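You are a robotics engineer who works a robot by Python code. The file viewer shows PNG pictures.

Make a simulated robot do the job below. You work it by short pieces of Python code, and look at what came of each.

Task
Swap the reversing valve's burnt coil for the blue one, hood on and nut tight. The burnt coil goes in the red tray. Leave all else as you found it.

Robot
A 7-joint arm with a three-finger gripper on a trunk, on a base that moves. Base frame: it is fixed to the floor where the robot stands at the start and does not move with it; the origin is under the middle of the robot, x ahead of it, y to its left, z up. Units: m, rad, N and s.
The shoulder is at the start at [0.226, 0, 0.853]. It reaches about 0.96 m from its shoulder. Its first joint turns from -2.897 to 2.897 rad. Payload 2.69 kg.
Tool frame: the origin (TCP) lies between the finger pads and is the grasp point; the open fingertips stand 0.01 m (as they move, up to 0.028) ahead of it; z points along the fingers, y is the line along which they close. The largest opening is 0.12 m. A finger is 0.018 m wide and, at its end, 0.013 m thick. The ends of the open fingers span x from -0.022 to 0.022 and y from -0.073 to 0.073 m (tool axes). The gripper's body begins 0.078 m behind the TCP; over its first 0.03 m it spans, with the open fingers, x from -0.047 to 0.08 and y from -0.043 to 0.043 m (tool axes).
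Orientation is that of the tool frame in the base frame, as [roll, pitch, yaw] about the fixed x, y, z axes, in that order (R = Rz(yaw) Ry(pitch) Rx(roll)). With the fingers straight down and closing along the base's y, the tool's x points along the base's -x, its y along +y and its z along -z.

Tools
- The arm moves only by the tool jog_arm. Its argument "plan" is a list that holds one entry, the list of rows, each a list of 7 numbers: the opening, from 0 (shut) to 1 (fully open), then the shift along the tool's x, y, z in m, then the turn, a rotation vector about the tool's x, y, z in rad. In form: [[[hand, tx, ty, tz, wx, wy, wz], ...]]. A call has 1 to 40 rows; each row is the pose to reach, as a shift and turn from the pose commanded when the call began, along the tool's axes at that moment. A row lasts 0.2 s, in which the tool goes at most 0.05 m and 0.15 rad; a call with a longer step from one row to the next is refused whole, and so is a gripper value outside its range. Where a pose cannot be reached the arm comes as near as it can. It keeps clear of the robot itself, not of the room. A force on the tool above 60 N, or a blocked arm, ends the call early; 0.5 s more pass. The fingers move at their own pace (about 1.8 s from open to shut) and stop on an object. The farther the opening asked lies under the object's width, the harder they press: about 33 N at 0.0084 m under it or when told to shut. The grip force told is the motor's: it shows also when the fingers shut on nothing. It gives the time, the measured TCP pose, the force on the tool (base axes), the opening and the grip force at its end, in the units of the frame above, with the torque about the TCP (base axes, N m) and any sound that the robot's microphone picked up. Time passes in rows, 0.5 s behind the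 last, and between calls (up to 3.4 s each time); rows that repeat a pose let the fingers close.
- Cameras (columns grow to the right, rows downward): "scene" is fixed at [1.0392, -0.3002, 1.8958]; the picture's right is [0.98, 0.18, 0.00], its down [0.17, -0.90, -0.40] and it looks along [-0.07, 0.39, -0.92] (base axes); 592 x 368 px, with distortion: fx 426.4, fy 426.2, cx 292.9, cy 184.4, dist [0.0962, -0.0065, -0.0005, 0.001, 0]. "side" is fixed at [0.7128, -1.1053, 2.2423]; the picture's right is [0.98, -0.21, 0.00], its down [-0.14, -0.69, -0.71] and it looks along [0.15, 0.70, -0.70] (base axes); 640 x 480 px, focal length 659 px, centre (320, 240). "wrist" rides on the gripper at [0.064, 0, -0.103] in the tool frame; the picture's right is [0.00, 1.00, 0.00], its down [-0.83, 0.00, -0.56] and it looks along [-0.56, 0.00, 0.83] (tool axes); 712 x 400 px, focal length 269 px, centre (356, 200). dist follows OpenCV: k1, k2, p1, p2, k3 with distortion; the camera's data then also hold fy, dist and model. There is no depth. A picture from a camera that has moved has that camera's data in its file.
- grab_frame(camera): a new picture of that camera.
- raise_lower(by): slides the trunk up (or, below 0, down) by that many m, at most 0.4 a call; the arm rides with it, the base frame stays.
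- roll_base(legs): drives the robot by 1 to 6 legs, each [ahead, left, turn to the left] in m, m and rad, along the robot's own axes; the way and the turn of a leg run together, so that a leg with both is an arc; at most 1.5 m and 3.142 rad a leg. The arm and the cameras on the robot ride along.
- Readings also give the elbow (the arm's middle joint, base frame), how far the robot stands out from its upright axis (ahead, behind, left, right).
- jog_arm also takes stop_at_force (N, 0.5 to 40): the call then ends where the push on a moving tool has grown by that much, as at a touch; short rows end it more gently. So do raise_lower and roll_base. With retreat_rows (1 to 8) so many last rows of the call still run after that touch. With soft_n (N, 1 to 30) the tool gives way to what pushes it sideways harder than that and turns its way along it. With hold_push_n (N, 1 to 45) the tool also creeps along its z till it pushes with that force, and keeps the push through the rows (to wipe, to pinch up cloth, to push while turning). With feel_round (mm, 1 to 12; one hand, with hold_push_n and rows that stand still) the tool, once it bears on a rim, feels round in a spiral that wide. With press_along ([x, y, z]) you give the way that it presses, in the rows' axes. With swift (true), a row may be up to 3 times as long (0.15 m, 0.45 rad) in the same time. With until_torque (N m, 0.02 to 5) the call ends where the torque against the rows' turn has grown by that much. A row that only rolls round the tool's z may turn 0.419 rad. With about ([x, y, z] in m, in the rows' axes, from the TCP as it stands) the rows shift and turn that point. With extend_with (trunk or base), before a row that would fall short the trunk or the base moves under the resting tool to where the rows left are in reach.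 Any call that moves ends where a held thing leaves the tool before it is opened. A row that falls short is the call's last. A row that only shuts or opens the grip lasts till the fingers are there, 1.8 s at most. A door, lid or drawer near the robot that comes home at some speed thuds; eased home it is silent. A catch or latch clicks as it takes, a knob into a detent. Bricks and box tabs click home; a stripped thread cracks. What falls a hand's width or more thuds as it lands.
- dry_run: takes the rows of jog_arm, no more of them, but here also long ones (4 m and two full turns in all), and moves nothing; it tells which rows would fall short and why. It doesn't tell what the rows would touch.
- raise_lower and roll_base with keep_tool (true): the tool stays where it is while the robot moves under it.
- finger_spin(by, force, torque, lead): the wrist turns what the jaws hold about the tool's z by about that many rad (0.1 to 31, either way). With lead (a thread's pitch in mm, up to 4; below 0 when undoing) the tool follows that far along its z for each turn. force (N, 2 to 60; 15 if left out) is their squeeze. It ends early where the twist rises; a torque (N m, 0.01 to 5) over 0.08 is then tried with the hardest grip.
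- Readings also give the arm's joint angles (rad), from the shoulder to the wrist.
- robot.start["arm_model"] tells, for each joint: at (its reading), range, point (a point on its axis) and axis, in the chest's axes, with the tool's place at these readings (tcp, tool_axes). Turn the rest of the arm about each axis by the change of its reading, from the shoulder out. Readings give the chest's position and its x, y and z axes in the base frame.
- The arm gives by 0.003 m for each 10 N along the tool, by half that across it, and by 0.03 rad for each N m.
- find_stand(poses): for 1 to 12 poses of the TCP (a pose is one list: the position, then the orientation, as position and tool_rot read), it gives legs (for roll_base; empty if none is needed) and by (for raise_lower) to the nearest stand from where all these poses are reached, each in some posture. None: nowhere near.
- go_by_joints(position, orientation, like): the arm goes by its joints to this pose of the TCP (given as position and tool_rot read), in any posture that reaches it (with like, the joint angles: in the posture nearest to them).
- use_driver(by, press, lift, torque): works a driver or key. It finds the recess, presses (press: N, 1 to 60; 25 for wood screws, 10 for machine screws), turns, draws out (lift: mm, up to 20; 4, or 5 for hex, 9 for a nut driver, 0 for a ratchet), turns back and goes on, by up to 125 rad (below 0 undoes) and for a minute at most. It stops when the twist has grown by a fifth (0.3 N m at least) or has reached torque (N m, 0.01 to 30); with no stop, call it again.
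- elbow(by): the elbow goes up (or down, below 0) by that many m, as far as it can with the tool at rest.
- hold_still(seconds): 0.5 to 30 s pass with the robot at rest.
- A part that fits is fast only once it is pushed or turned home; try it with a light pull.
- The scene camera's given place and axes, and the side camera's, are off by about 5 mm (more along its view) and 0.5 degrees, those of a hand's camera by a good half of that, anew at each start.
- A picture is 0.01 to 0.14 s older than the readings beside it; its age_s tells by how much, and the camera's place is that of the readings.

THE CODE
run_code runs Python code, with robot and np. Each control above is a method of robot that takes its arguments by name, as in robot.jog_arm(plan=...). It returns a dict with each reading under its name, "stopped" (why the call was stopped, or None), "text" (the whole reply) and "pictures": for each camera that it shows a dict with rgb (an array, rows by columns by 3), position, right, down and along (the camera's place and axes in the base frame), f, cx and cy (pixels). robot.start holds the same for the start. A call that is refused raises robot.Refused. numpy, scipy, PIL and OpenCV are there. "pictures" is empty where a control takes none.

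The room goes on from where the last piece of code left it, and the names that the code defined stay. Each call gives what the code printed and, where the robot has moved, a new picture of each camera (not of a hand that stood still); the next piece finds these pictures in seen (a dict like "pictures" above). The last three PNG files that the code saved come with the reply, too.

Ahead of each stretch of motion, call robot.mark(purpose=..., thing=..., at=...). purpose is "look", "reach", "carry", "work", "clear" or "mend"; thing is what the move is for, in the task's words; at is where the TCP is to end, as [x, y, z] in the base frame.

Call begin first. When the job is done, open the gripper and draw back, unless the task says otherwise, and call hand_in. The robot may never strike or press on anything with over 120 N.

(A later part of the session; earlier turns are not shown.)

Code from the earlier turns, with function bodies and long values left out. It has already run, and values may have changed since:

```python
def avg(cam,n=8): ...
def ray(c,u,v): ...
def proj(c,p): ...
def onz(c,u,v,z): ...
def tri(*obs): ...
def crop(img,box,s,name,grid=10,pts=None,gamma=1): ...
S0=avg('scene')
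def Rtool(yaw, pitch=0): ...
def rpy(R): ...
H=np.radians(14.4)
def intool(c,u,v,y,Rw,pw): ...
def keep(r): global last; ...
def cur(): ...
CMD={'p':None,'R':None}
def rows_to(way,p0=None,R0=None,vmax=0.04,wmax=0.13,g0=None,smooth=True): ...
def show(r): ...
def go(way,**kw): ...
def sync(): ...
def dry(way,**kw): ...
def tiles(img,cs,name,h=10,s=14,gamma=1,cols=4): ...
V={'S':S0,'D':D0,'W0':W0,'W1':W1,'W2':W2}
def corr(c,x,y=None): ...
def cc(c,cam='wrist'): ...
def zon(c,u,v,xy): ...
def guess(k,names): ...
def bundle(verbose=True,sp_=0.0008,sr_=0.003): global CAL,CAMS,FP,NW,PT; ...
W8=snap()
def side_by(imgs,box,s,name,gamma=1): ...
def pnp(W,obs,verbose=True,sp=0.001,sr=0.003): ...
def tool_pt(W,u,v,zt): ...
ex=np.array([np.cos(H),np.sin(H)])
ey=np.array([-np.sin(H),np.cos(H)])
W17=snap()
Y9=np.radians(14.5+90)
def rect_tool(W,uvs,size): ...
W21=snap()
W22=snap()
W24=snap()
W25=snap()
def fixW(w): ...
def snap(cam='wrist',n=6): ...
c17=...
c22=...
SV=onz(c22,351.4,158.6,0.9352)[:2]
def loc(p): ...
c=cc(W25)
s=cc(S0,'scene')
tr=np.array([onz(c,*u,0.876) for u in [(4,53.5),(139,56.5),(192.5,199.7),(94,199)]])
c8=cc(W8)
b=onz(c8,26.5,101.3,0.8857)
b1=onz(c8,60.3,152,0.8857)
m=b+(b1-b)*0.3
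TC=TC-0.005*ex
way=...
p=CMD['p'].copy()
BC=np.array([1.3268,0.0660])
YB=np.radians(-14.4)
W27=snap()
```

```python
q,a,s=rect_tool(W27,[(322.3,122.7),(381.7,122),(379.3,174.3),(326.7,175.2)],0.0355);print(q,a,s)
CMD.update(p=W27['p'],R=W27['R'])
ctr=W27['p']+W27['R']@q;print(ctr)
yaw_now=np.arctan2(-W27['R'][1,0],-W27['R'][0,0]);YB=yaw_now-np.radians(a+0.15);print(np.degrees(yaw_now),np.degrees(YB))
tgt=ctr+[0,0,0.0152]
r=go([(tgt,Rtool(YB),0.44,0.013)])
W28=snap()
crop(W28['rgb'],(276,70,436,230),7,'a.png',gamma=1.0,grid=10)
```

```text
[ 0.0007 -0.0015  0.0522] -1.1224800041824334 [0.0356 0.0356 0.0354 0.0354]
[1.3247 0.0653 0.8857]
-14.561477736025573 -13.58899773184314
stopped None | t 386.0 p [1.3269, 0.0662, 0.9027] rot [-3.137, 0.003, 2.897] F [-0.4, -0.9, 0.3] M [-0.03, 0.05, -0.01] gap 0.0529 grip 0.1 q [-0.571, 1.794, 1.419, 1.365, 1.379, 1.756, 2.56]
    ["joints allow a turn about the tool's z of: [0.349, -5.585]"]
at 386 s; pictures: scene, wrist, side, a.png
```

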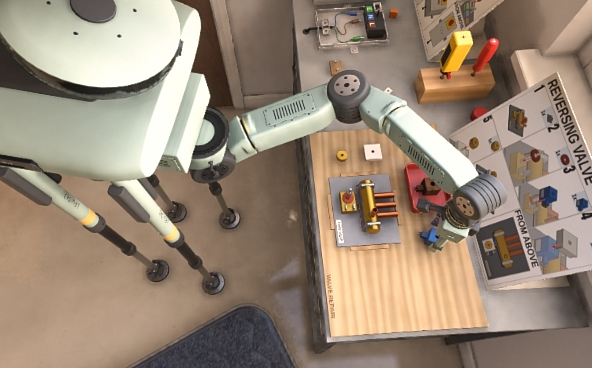

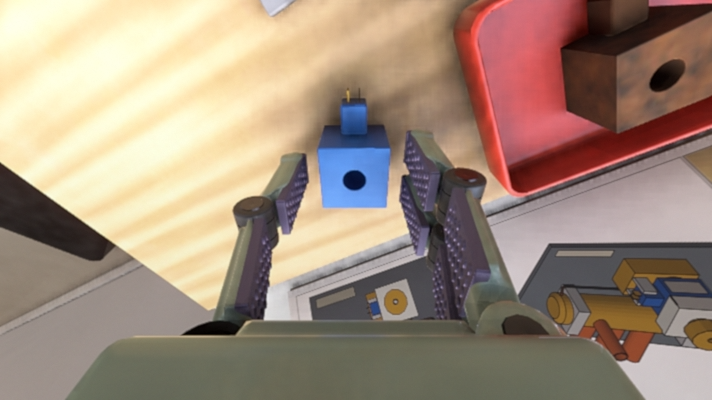

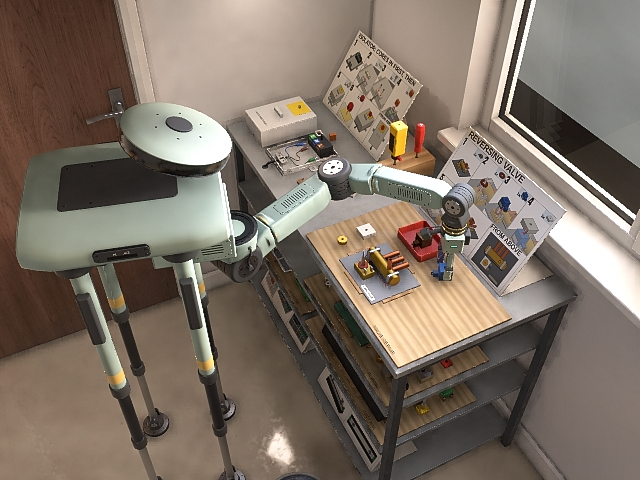

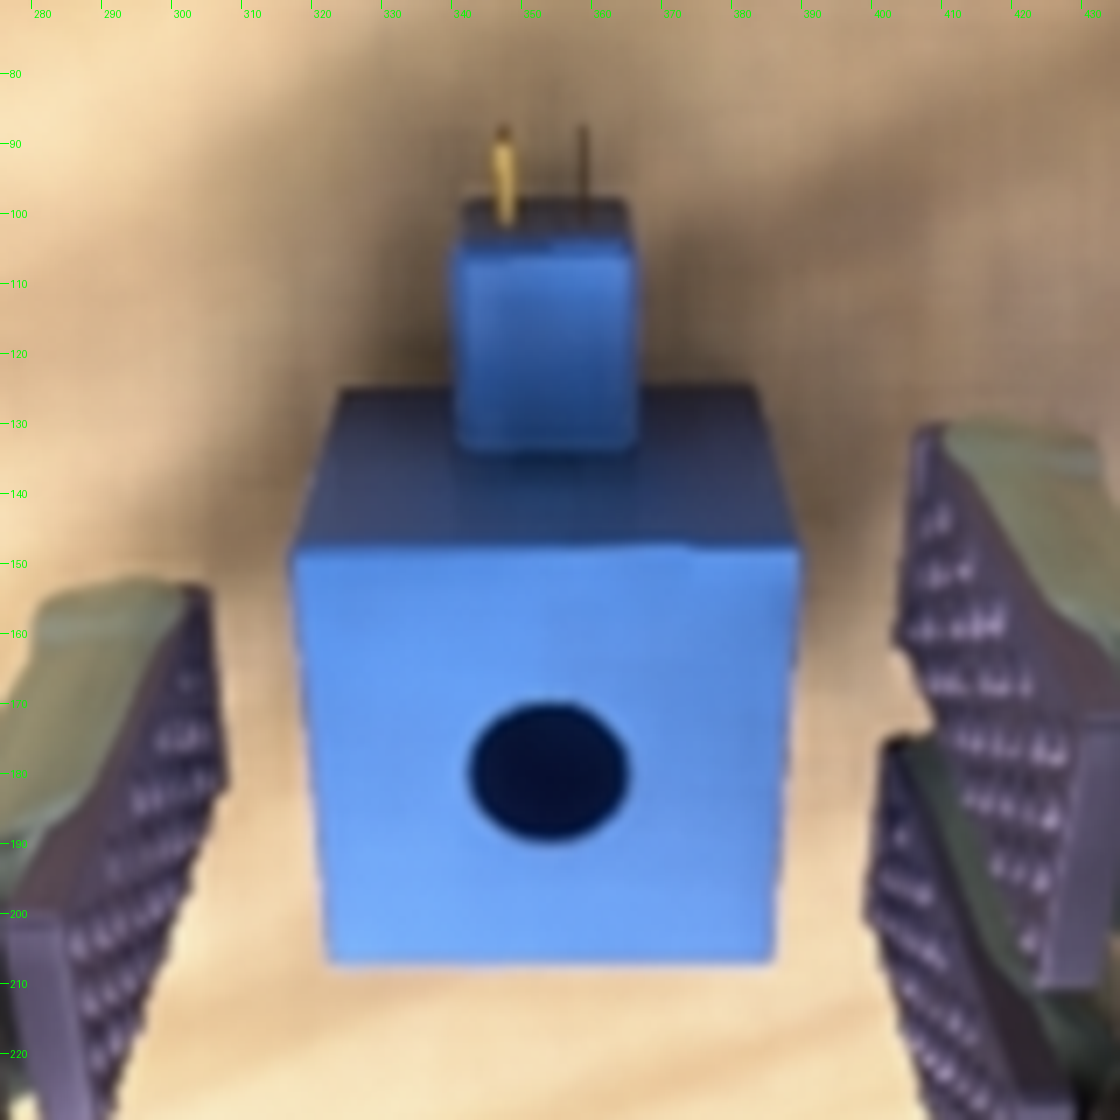

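```python
r=go([(CMD['p'],CMD['R'],0.245)])
CMD.update(p=W28['p'],R=W28['R'])
p=CMD['p'].copy()
robot.mark(purpose='carry',thing='blue coil',at=[*SV,0.93])
way=[(p+[0,0,0.02],CMD['R'],0.245,0.012),([1.305,0.072,0.975],Rtool(YB+0.39),0.245),([1.24,0.09,1.005],Rtool(YB+0.9),0.245),([1.13,0.122,1.005],Rtool(Y9-0.2),0.245),([*SV,0.995],Rtool(Y9),0.245,0.015)]
r=go(way)
W29=snap()
crop(W29['rgb'],(256,30,456,230),5,'a.png',gamma=1.0,grid=10)
V['tmp']=W29
g=guess('tmp',['plateFL','plateBL','cleatR','pipe','boardFL','boardBL','label','lcleatF']);print(g);del V['tmp']
tiles(W29['rgb'],list(g.values()),'b.png',gamma=1.3)
side_by([W25['rgb'],W29['rgb']],(300,40,410,215),6,'c.png')
```

```text
stopped None | t 387.2 p [1.3268, 0.0661, 0.9028] rot [-3.139, 0.005, 2.903] F [0.1, 0.2, -0.1] M [0.02, -0.03, -0.03] gap 0.0361 grip 22.4 q [-0.571, 1.794, 1.419, 1.365, 1.379, 1.756, 2.555]
    ['mean force: [-0.4, 0.0, 0.09]', "joints allow a turn about the tool's z of: [0.349, -5.585]"]
stopped None | t 391.8 p [1.1036, 0.1274, 0.9973] rot [-3.14, -0.002, -1.317] F [0.7, -0.6, -1.5] M [-0.01, 0.01, 0.0] gap 0.0361 grip 22.7 q [-1.134, 1.998, 1.079, 2.042, 0.958, 1.766, 0.244]
    ["joints allow a turn about the tool's z of: [2.793, -0.524]"]
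{'plateFL': (np.float64(393.8), np.float64(178.7)), 'plateBL': (np.float64(244.3), np.float64(178.3)), 'cleatR': (np.float64(422.7), np.float64(18.5)), 'pipe': (np.float64(268.8), np.float64(51.7)), 'boardFL': (np.float64(413.9), np.float64(269.1)), 'boardBL': (np.float64(152.3), np.float64(268.7)), 'label': (np.float64(384.5), np.float64(51.2)), 'lcleatF': (np.float64(363.1), np.float64(187.2))}
at 392 s; pictures: scene, wrist, side, a.png, b.png, c.png
```

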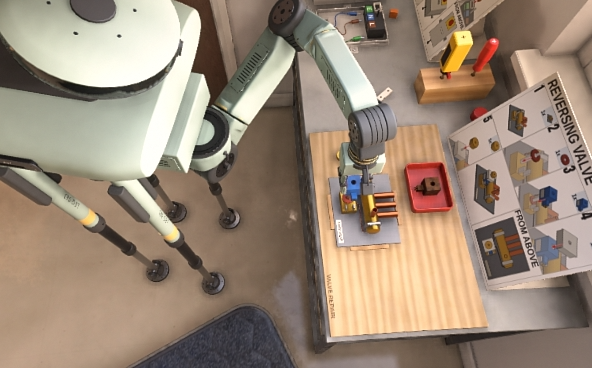

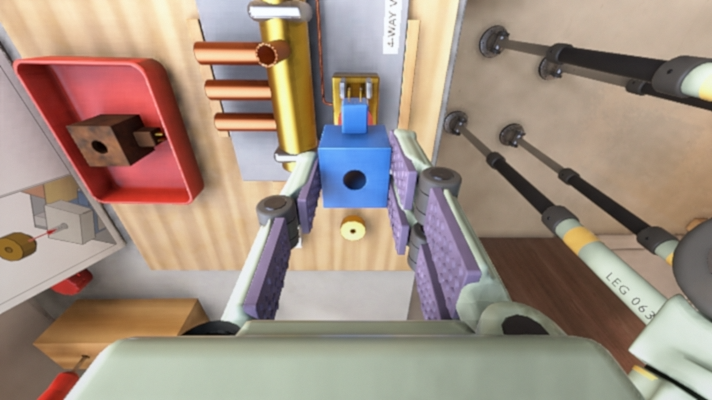

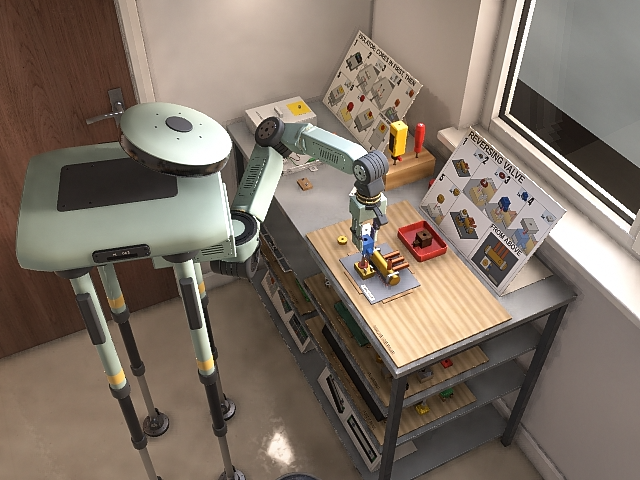

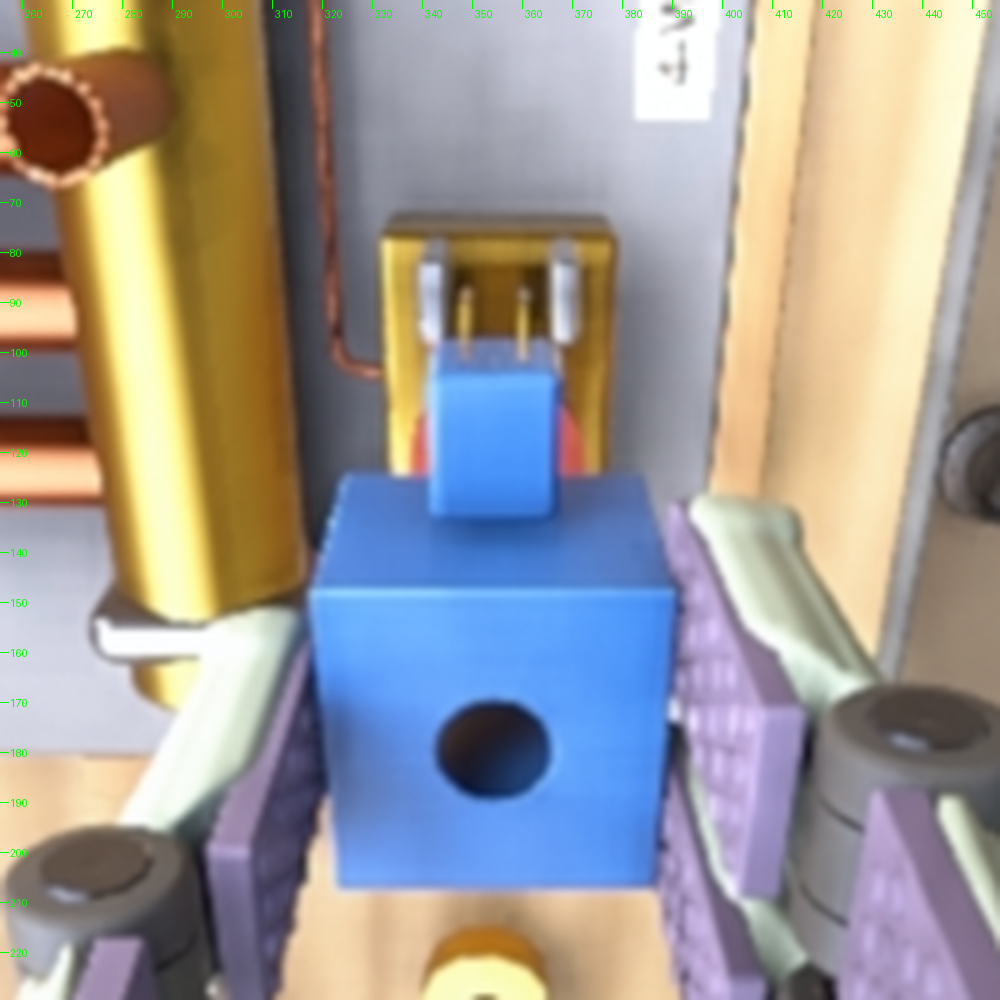

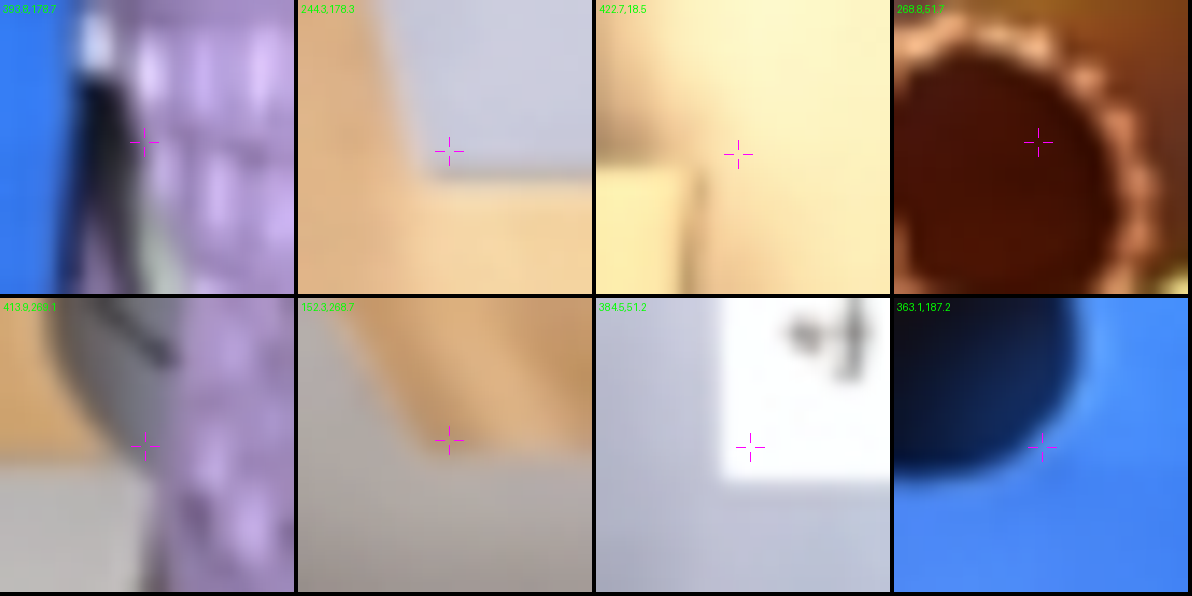

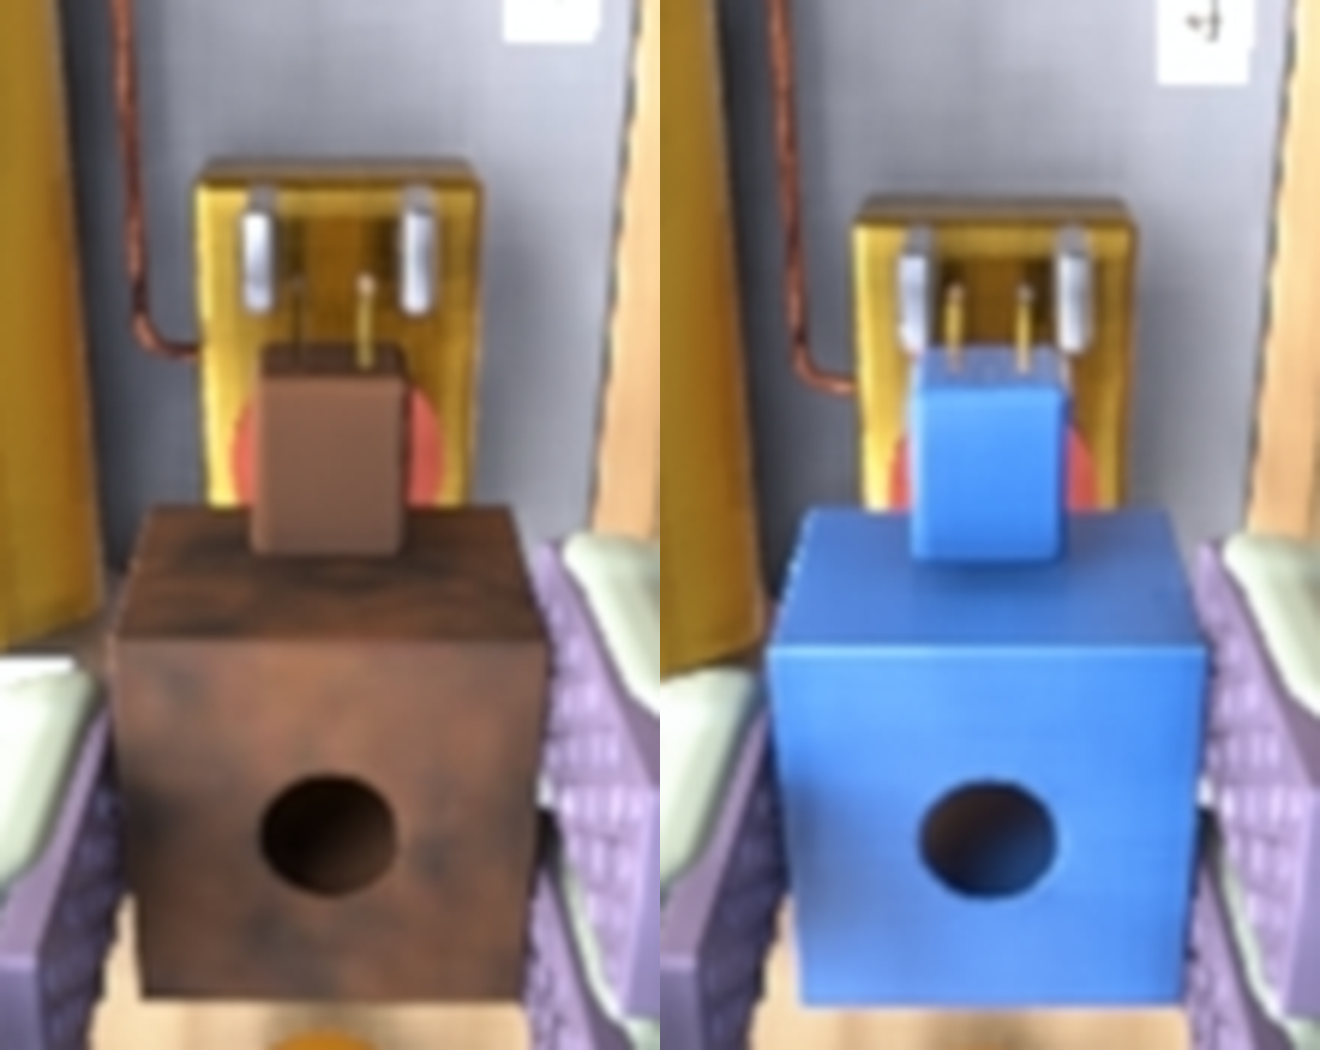

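```python
ref={'plateFL':(393,188.5),'plateBL':(232.2,188.5),'cleatR':(423,13.4),'pipe':(247.3,52),'boardFL':(413.6,280.7),'boardBL':(137.5,280.8),'label':(381.6,51.6),'lcleatF':(359.7,196.8)}
PT0=dict(PT)
for n,uv in ref.items(): PT[n]=onz(c22,*uv,PT[n][2])
PT['blkF']=onz(c22,378.3,76.8,0.8785);PT['blkB']=onz(c22,325.7,76.8,0.8785)
c29=pnp(W29,{'plateBL':(243,180.5),'cleatR':(420.3,19.4),'pipe':(264.8,54.6),'boardBL':(150.8,269.8),'label':(382.4,53.6),'blkF':(378.7,76.5),'blkB':(331.3,76.3)})
q,a,s=rect_tool(W29,[(317.6,147.5),(390.7,147.5),(386.5,207),(323,207)],0.0355);print(q,a,s)
hole=tool_pt(W29,354.2,179.7,q[2]);print(hole)
for dz in (0,0.035): print(c29['p']+c29['R']@(q+[0,0,dz])-np.r_[SV,0])
print(c29['R'],np.degrees(np.arctan2(-c29['R'][1,0],-c29['R'][0,0])))
print(loc(PT['blkF']),loc(PT['blkB']))
```

```text
pose corr [-0.0016 -0.0017 -0.0014  0.0007  0.0001 -0.0012] tcp [1.1031 0.1272 0.9963] res {'plateBL': array([-0.,  0.]), 'cleatR': array([-0.6, -0.1]), 'pipe': array([ 0.2, -0.3]), 'boardBL': array([-0. , -0.1]), 'label': array([-0.2,  0.1]), 'blkF': array([ 0.5, -0. ]), 'blkB': array([0.3, 0.1])}
[-0.0001 -0.0002  0.0155] -0.2053143867681797 [0.0354 0.0356 0.0355 0.0356]
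[-0.0003 -0.0003  0.0155]
[ 0.0008 -0.0022  0.9808]
[ 0.0009 -0.0022  0.9458]
[[ 0.2489 -0.9685  0.0033]
 [-0.9685 -0.2489  0.0006]
 [ 0.0003 -0.0033 -1.    ]] 104.412136560429
[-0.0182 -0.0359  0.8785] [ 0.0185 -0.0357  0.8785]
at 392 s; pictures: none, as the robot has not moved
```

```python
CMD.update(p=c29['p'],R=c29['R'])
robot.mark(purpose='work',thing='blue coil',at=[*SV,0.93])
off=(Rtool(Y9)@q)[:2]
r=go([([*(SV-off),0.990],Rtool(Y9),0.245),([*(SV-off),0.970],Rtool(Y9),0.245)],vmax=0.005,stop_at_force=4)
W30=snap()
V['tmp']=W30
g=guess('tmp',['plateBL','cleatR','pipe','boardBL','label','blkF','blkB','boardFL']);print(g);del V['tmp']
tiles(W30['rgb'],list(g.values()),'b.png',gamma=1.3)
crop(W30['rgb'],(286,50,426,220),7,'a.png',gamma=1.0,grid=10)
```

```text
stopped None | t 393.4 p [1.1029, 0.1303, 0.969] rot [3.136, 0.0, -1.313] F [0.2, 0.1, -2.1] M [-0.02, 0.03, 0.02] gap 0.0361 grip 23.0 q [-1.143, 1.967, 1.122, 2.091, 0.995, 1.728, 0.232]
    ["joints allow a turn about the tool's z of: [2.793, -0.698]"]
{'plateBL': (np.float64(233.5), np.float64(192.5)), 'cleatR': (np.float64(429.2), np.float64(17.4)), 'pipe': (np.float64(253.2), np.float64(56.1)), 'boardBL': (np.float64(135.7), np.float64(285.2)), 'label': (np.float64(386.8), np.float64(55.5)), 'blkF': (np.float64(383.9), np.float64(81.1)), 'blkB': (np.float64(330.6), np.float64(80.8)), 'boardFL': (np.float64(415.6), np.float64(285.1))}
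at 393 s; pictures: scene, wrist, side, b.png, a.png
```

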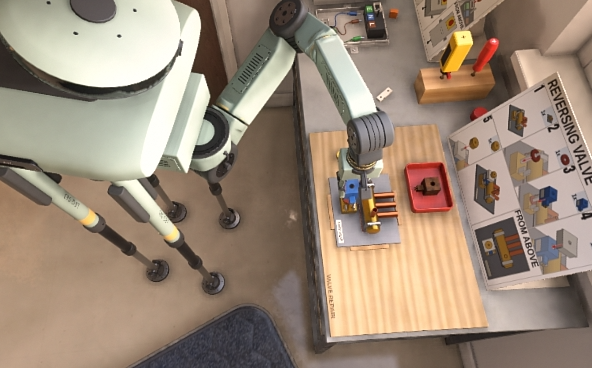

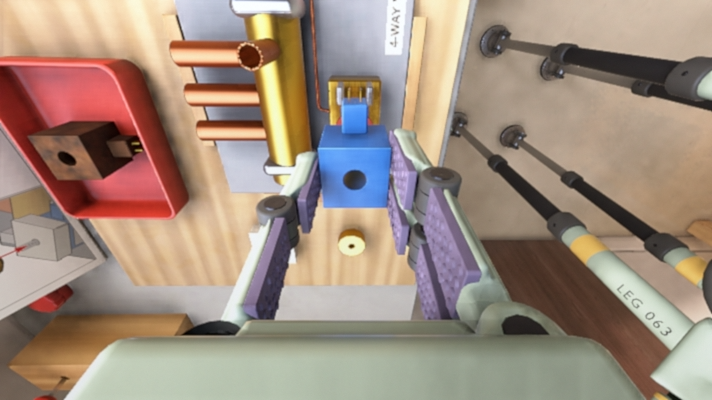

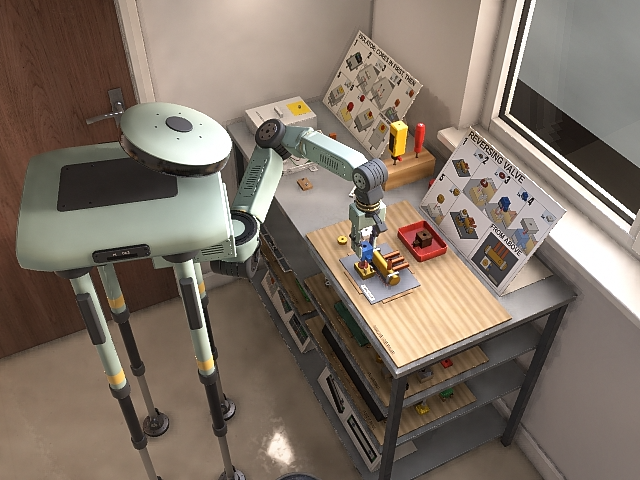

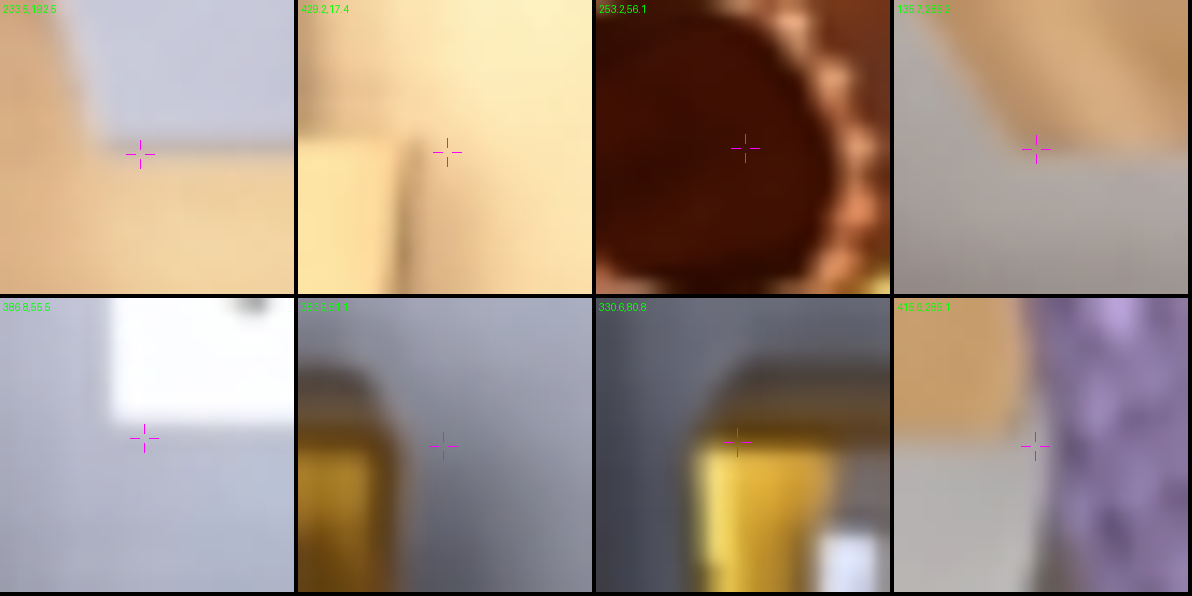

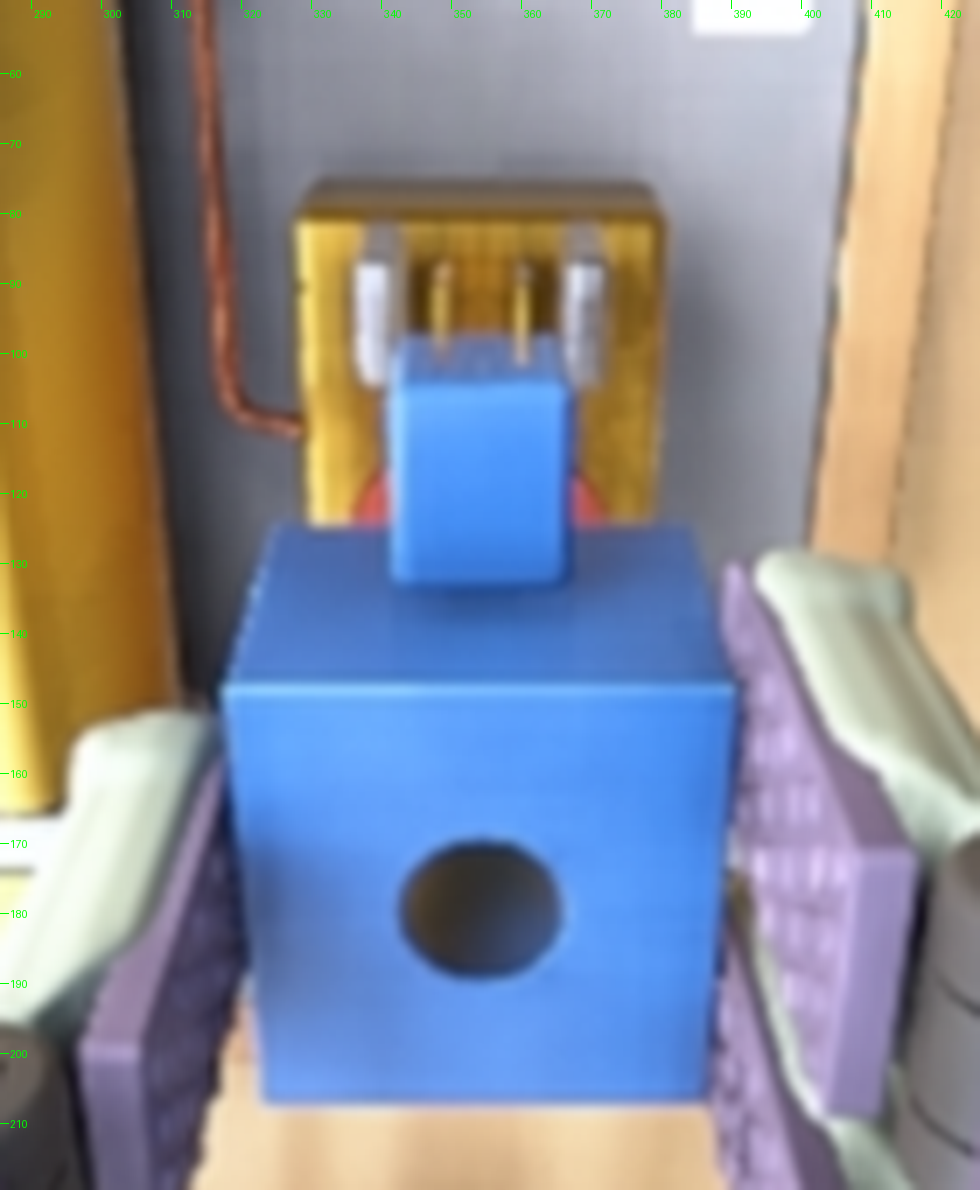

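```python
c30=pnp(W30,{'plateBL':(230.8,192.4),'cleatR':(426.6,16.4),'pipe':(249.3,56),'boardBL':(134.3,285.3),'label':(384.5,54.3),'blkF':(380.8,80.7),'blkB':(327.3,80.6)})
for dz in (0,0.035): print(c30['p']+c30['R']@(q+[0,0,dz])-np.r_[SV,0])
print(c30['R'],np.degrees(np.arctan2(-c30['R'][1,0],-c30['R'][0,0])))
```

```text
pose corr [-0.0017 -0.0003 -0.0003  0.0021  0.0026 -0.0011] tcp [1.1028 0.1287 0.9702] res {'plateBL': array([ 0.6, -0. ]), 'cleatR': array([-0.1,  0.2]), 'pipe': array([-0.3, -0.2]), 'boardBL': array([-0.2,  0. ]), 'label': array([-0.3,  0.6]), 'blkF': array([ 0.4, -0.1]), 'blkB': array([ 0.4, -0.3])}
[ 0.0004 -0.0008  0.9547]
[ 0.0002 -0.0008  0.9197]
[[ 0.2532 -0.9674 -0.0059]
 [-0.9674 -0.2532 -0.0005]
 [-0.001   0.0058 -1.    ]] 104.66620255019417
at 393 s; pictures: none, as the robot has not moved
```

```python
CMD.update(p=c30['p'],R=c30['R'])
r=go([([*(SV-off),0.967],Rtool(Y9),0.245),([*(SV-off),0.936],Rtool(Y9),0.245,0.005),([*(SV-off),0.925],Rtool(Y9),0.245,0.002)],vmax=0.004,stop_at_force=5)
W31=snap()
side_by([W24['rgb'],W31['rgb']],(300,60,410,235),6,'c.png')
```

```text
stopped stopped in row 13: the force on the tool changed by as much as was asked; the commanded pose now lies on the row's line, as far along as the tool got | t 396.6 p [1.1028, 0.1295, 0.9306] rot [-3.138, 0.0, -1.315] F [-0.2, -0.1, 0.7] M [0.03, 0.0, 0.0] gap 0.0361 grip 22.4 q [-1.152, 1.923, 1.187, 2.164, 1.068, 1.667, 0.211]
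    ["joints allow a turn about the tool's z of: [2.793, -0.873]", "stopped in row 13: the force on the tool changed by as much as was asked; the commanded pose now lies on the row's line, as far along as the tool got"]
at 397 s; pictures: scene, wrist, side, c.png
```

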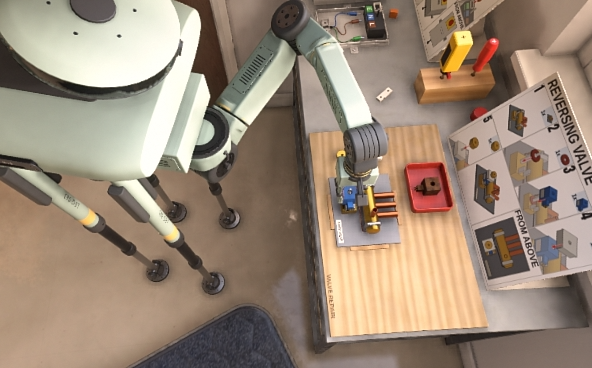

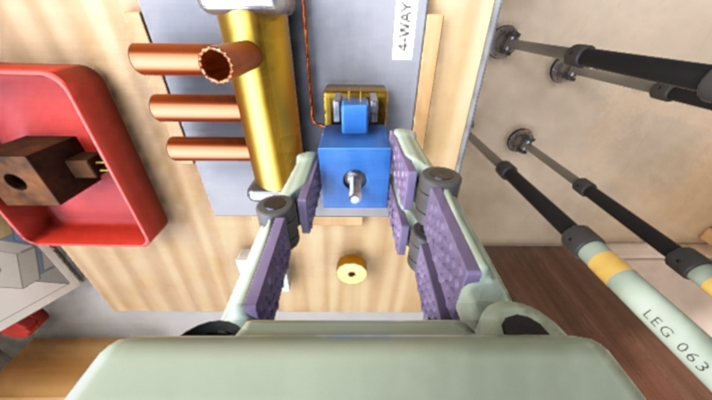

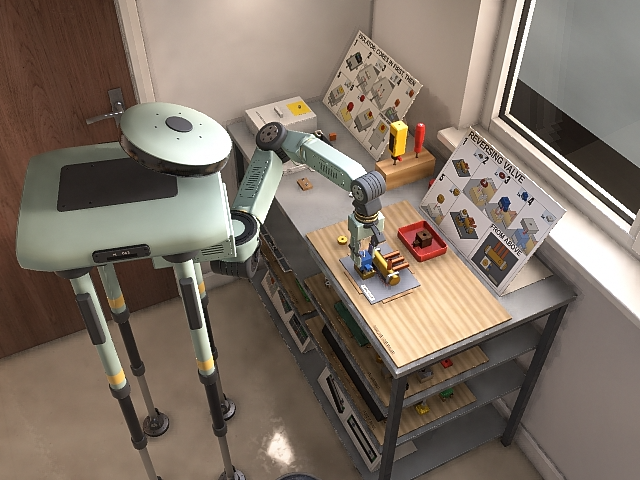

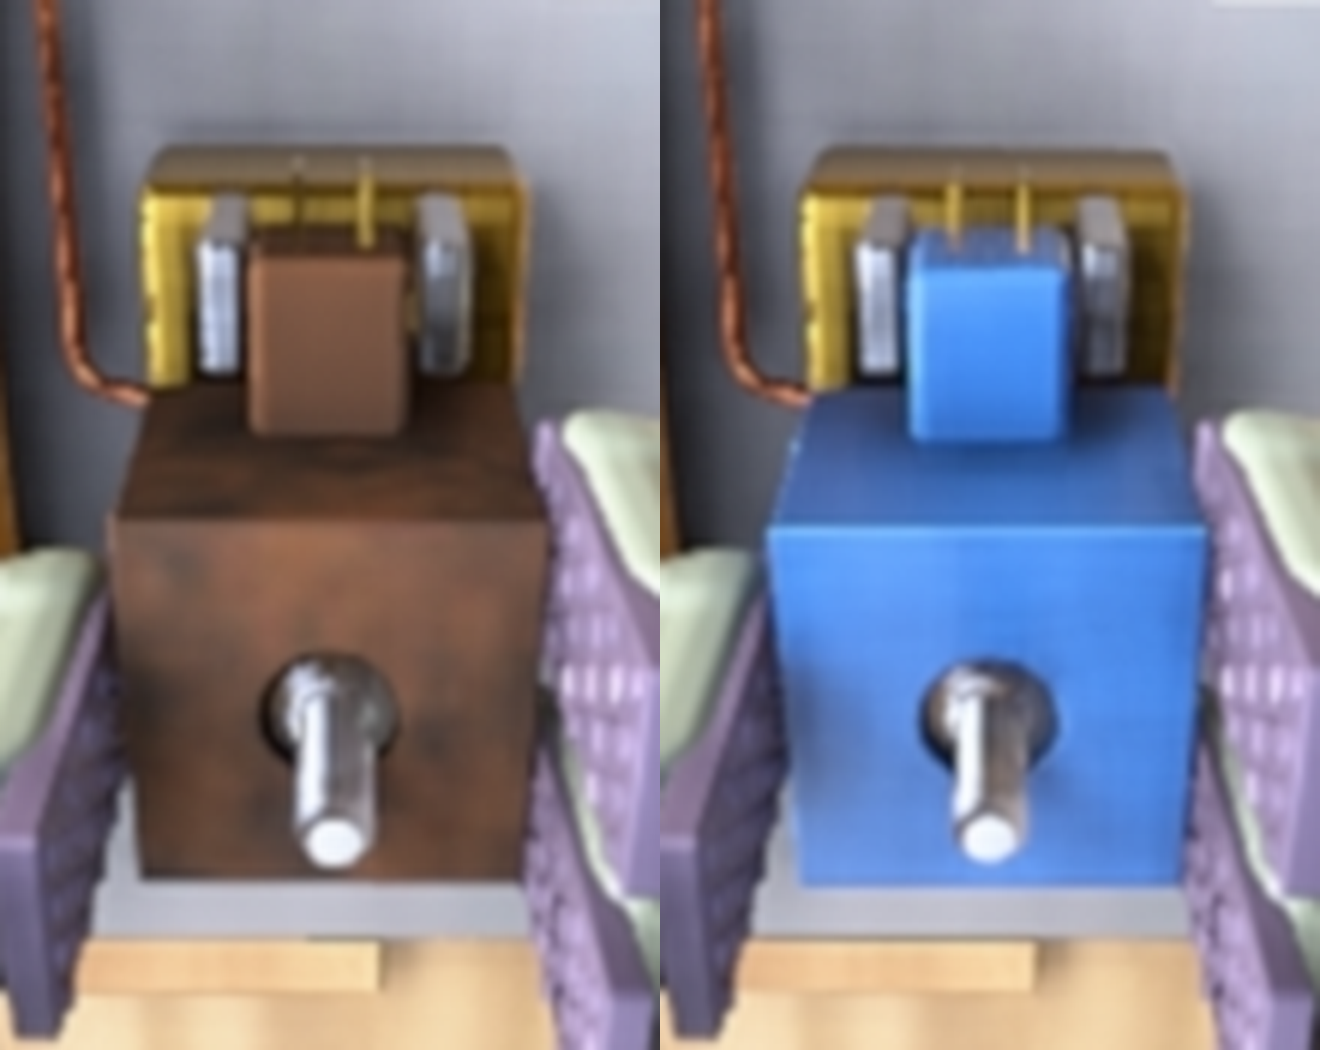

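```python
CMD.update(p=W31['p'],R=W31['R']);p=CMD['p'].copy()
robot.mark(purpose='clear',thing='blue coil',at=[p[0],p[1],0.975])
r=go([(p,CMD['R'],0.42),(p+[0,0,0.044],CMD['R'],0.42,0.015)])
HP2=W21['p'][:2]
robot.mark(purpose='reach',thing='hood',at=[*HP2,0.881])
r=go([([*(SV+0.035*ey+0.02*ex),0.985],Rtool(Y9),0.48,0.025),([*(HP2-0.03*ey-0.02*ex),0.955],Rtool(Y9),0.48),([*HP2,0.912],Rtool(Y9),0.48,0.03)])
W32=snap()
crop(W32['rgb'],(286,80,426,220),7,'a.png',gamma=1.6,grid=10)
```

```text
stopped None | t 398.2 p [1.1037, 0.1306, 0.9754] rot [-3.136, -0.002, -1.315] F [-0.2, -0.6, -0.2] M [0.0, -0.02, 0.0] gap 0.0508 grip 0.0 q [-1.145, 1.969, 1.108, 2.084, 0.995, 1.737, 0.236]
    ["joints allow a turn about the tool's z of: [2.793, -0.698]"]
stopped None | t 400.1 p [1.1517, 0.284, 0.9128] rot [3.14, 0.001, -1.323] F [0.4, 0.7, -0.8] M [0.01, -0.01, -0.02] gap 0.0577 grip 0.0 q [-1.36, 1.826, 1.286, 1.958, 1.222, 1.728, 0.667]
    ["joints allow a turn about the tool's z of: [2.269, -1.222]"]
at 400 s; pictures: scene, wrist, side, a.png
```

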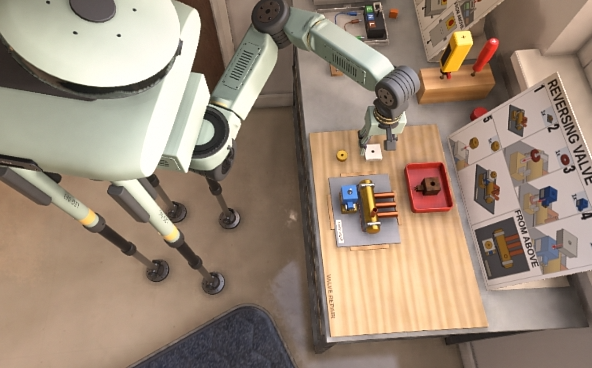

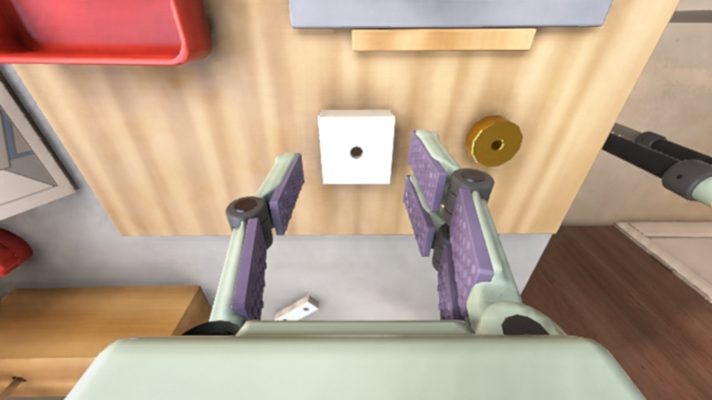

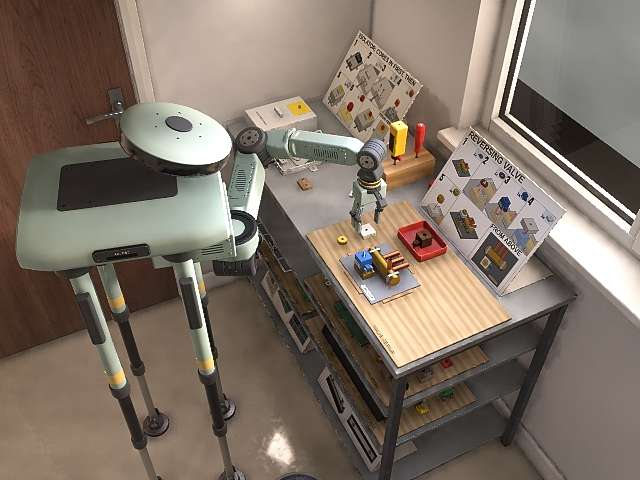

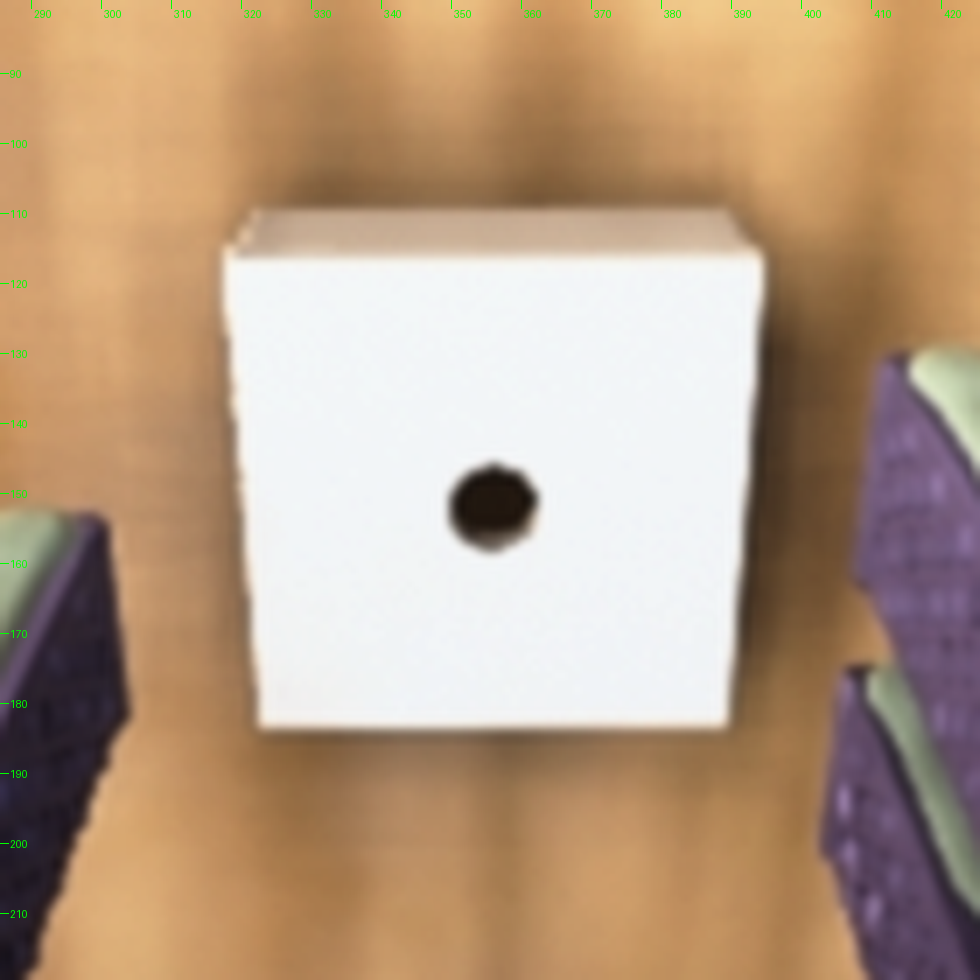

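```python
qh,a,s=rect_tool(W32,[(317.4,115.8),(394.8,115.8),(389.4,183.4),(322.5,183.5)],0.044);print(qh,a,s)
CMD.update(p=W32['p'],R=W32['R'])
ctr=W32['p']+W32['R']@qh;print(ctr)
yaw_now=np.arctan2(-W32['R'][1,0],-W32['R'][0,0]);YH=yaw_now-np.radians(a+0.15);print(np.degrees(YH))
tgt=ctr+[0,0,0.016]
r=go([(tgt,Rtool(YH),0.48,0.012)],stop_at_force=None) if False else go([(tgt,Rtool(YH),0.48,0.012)])
r=go([(tgt,Rtool(YH),0.32)])
W33=snap()
CMD.update(p=W33['p'],R=W33['R']);p=CMD['p'].copy()
robot.mark(purpose='carry',thing='hood',at=[*SV,0.935])
r=go([(p+[0,0,0.03],CMD['R'],0.32,0.015),([*(HP2-0.03*ey-0.02*ex),0.96],Rtool(Y9),0.32),([*(SV+0.035*ey+0.02*ex),0.988],Rtool(Y9),0.32),([*SV,0.976],Rtool(Y9),0.32,0.02)])
W34=snap()
V['tmp']=W34
g=guess('tmp',['plateBL','cleatR','pipe','boardBL','label','blkF','blkB','boardFL']);print(g);del V['tmp']
tiles(W34['rgb'],list(g.values()),'b.png',gamma=1.3)
crop(W34['rgb'],(286,50,426,220),7,'a.png',gamma=1.6,grid=10)
```

```text
[0.0023 0.0007 0.0453] -0.2768015721807173 [0.0442 0.0438 0.0442 0.0439]
[1.1522 0.2809 0.8667]
104.31787756466886
stopped None | t 401.2 p [1.154, 0.2822, 0.8831] rot [3.141, 0.0, -1.324] F [0.0, -0.1, 1.0] M [0.0, 0.01, -0.02] gap 0.0577 grip 0.0 q [-1.363, 1.791, 1.335, 1.995, 1.272, 1.689, 0.653]
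    ["joints allow a turn about the tool's z of: [2.269, -1.571]"]
stopped None | t 402.3 p [1.154, 0.2822, 0.8832] rot [3.141, 0.0, -1.324] F [-0.2, 0.6, 0.3] M [0.01, 0.01, -0.02] gap 0.0438 grip 19.1 q [-1.363, 1.792, 1.335, 1.995, 1.272, 1.689, 0.653]
    ['mean force: [0.19, 0.15, -0.06]', "joints allow a turn about the tool's z of: [2.269, -1.571]"]
stopped None | t 404.8 p [1.1035, 0.1271, 0.9766] rot [-3.141, 0.002, -1.314] F [0.1, -0.2, 0.2] M [0.01, 0.01, -0.01] gap 0.0438 grip 19.7 q [-1.138, 1.983, 1.114, 2.075, 0.986, 1.733, 0.236]
    ["joints allow a turn about the tool's z of: [2.793, -0.698]"]
{'plateBL': (np.float64(237.4), np.float64(189.7)), 'cleatR': (np.float64(427.8), np.float64(19.1)), 'pipe': (np.float64(257.9), np.float64(57.7)), 'boardBL': (np.float64(141.6), np.float64(280.5)), 'label': (np.float64(386.7), np.float64(56.1)), 'blkF': (np.float64(383.7), np.float64(81.1)), 'blkB': (np.float64(332.0), np.float64(80.8)), 'boardFL': (np.float64(415.4), np.float64(281.4))}
at 405 s; pictures: scene, wrist, side, b.png, a.png
```

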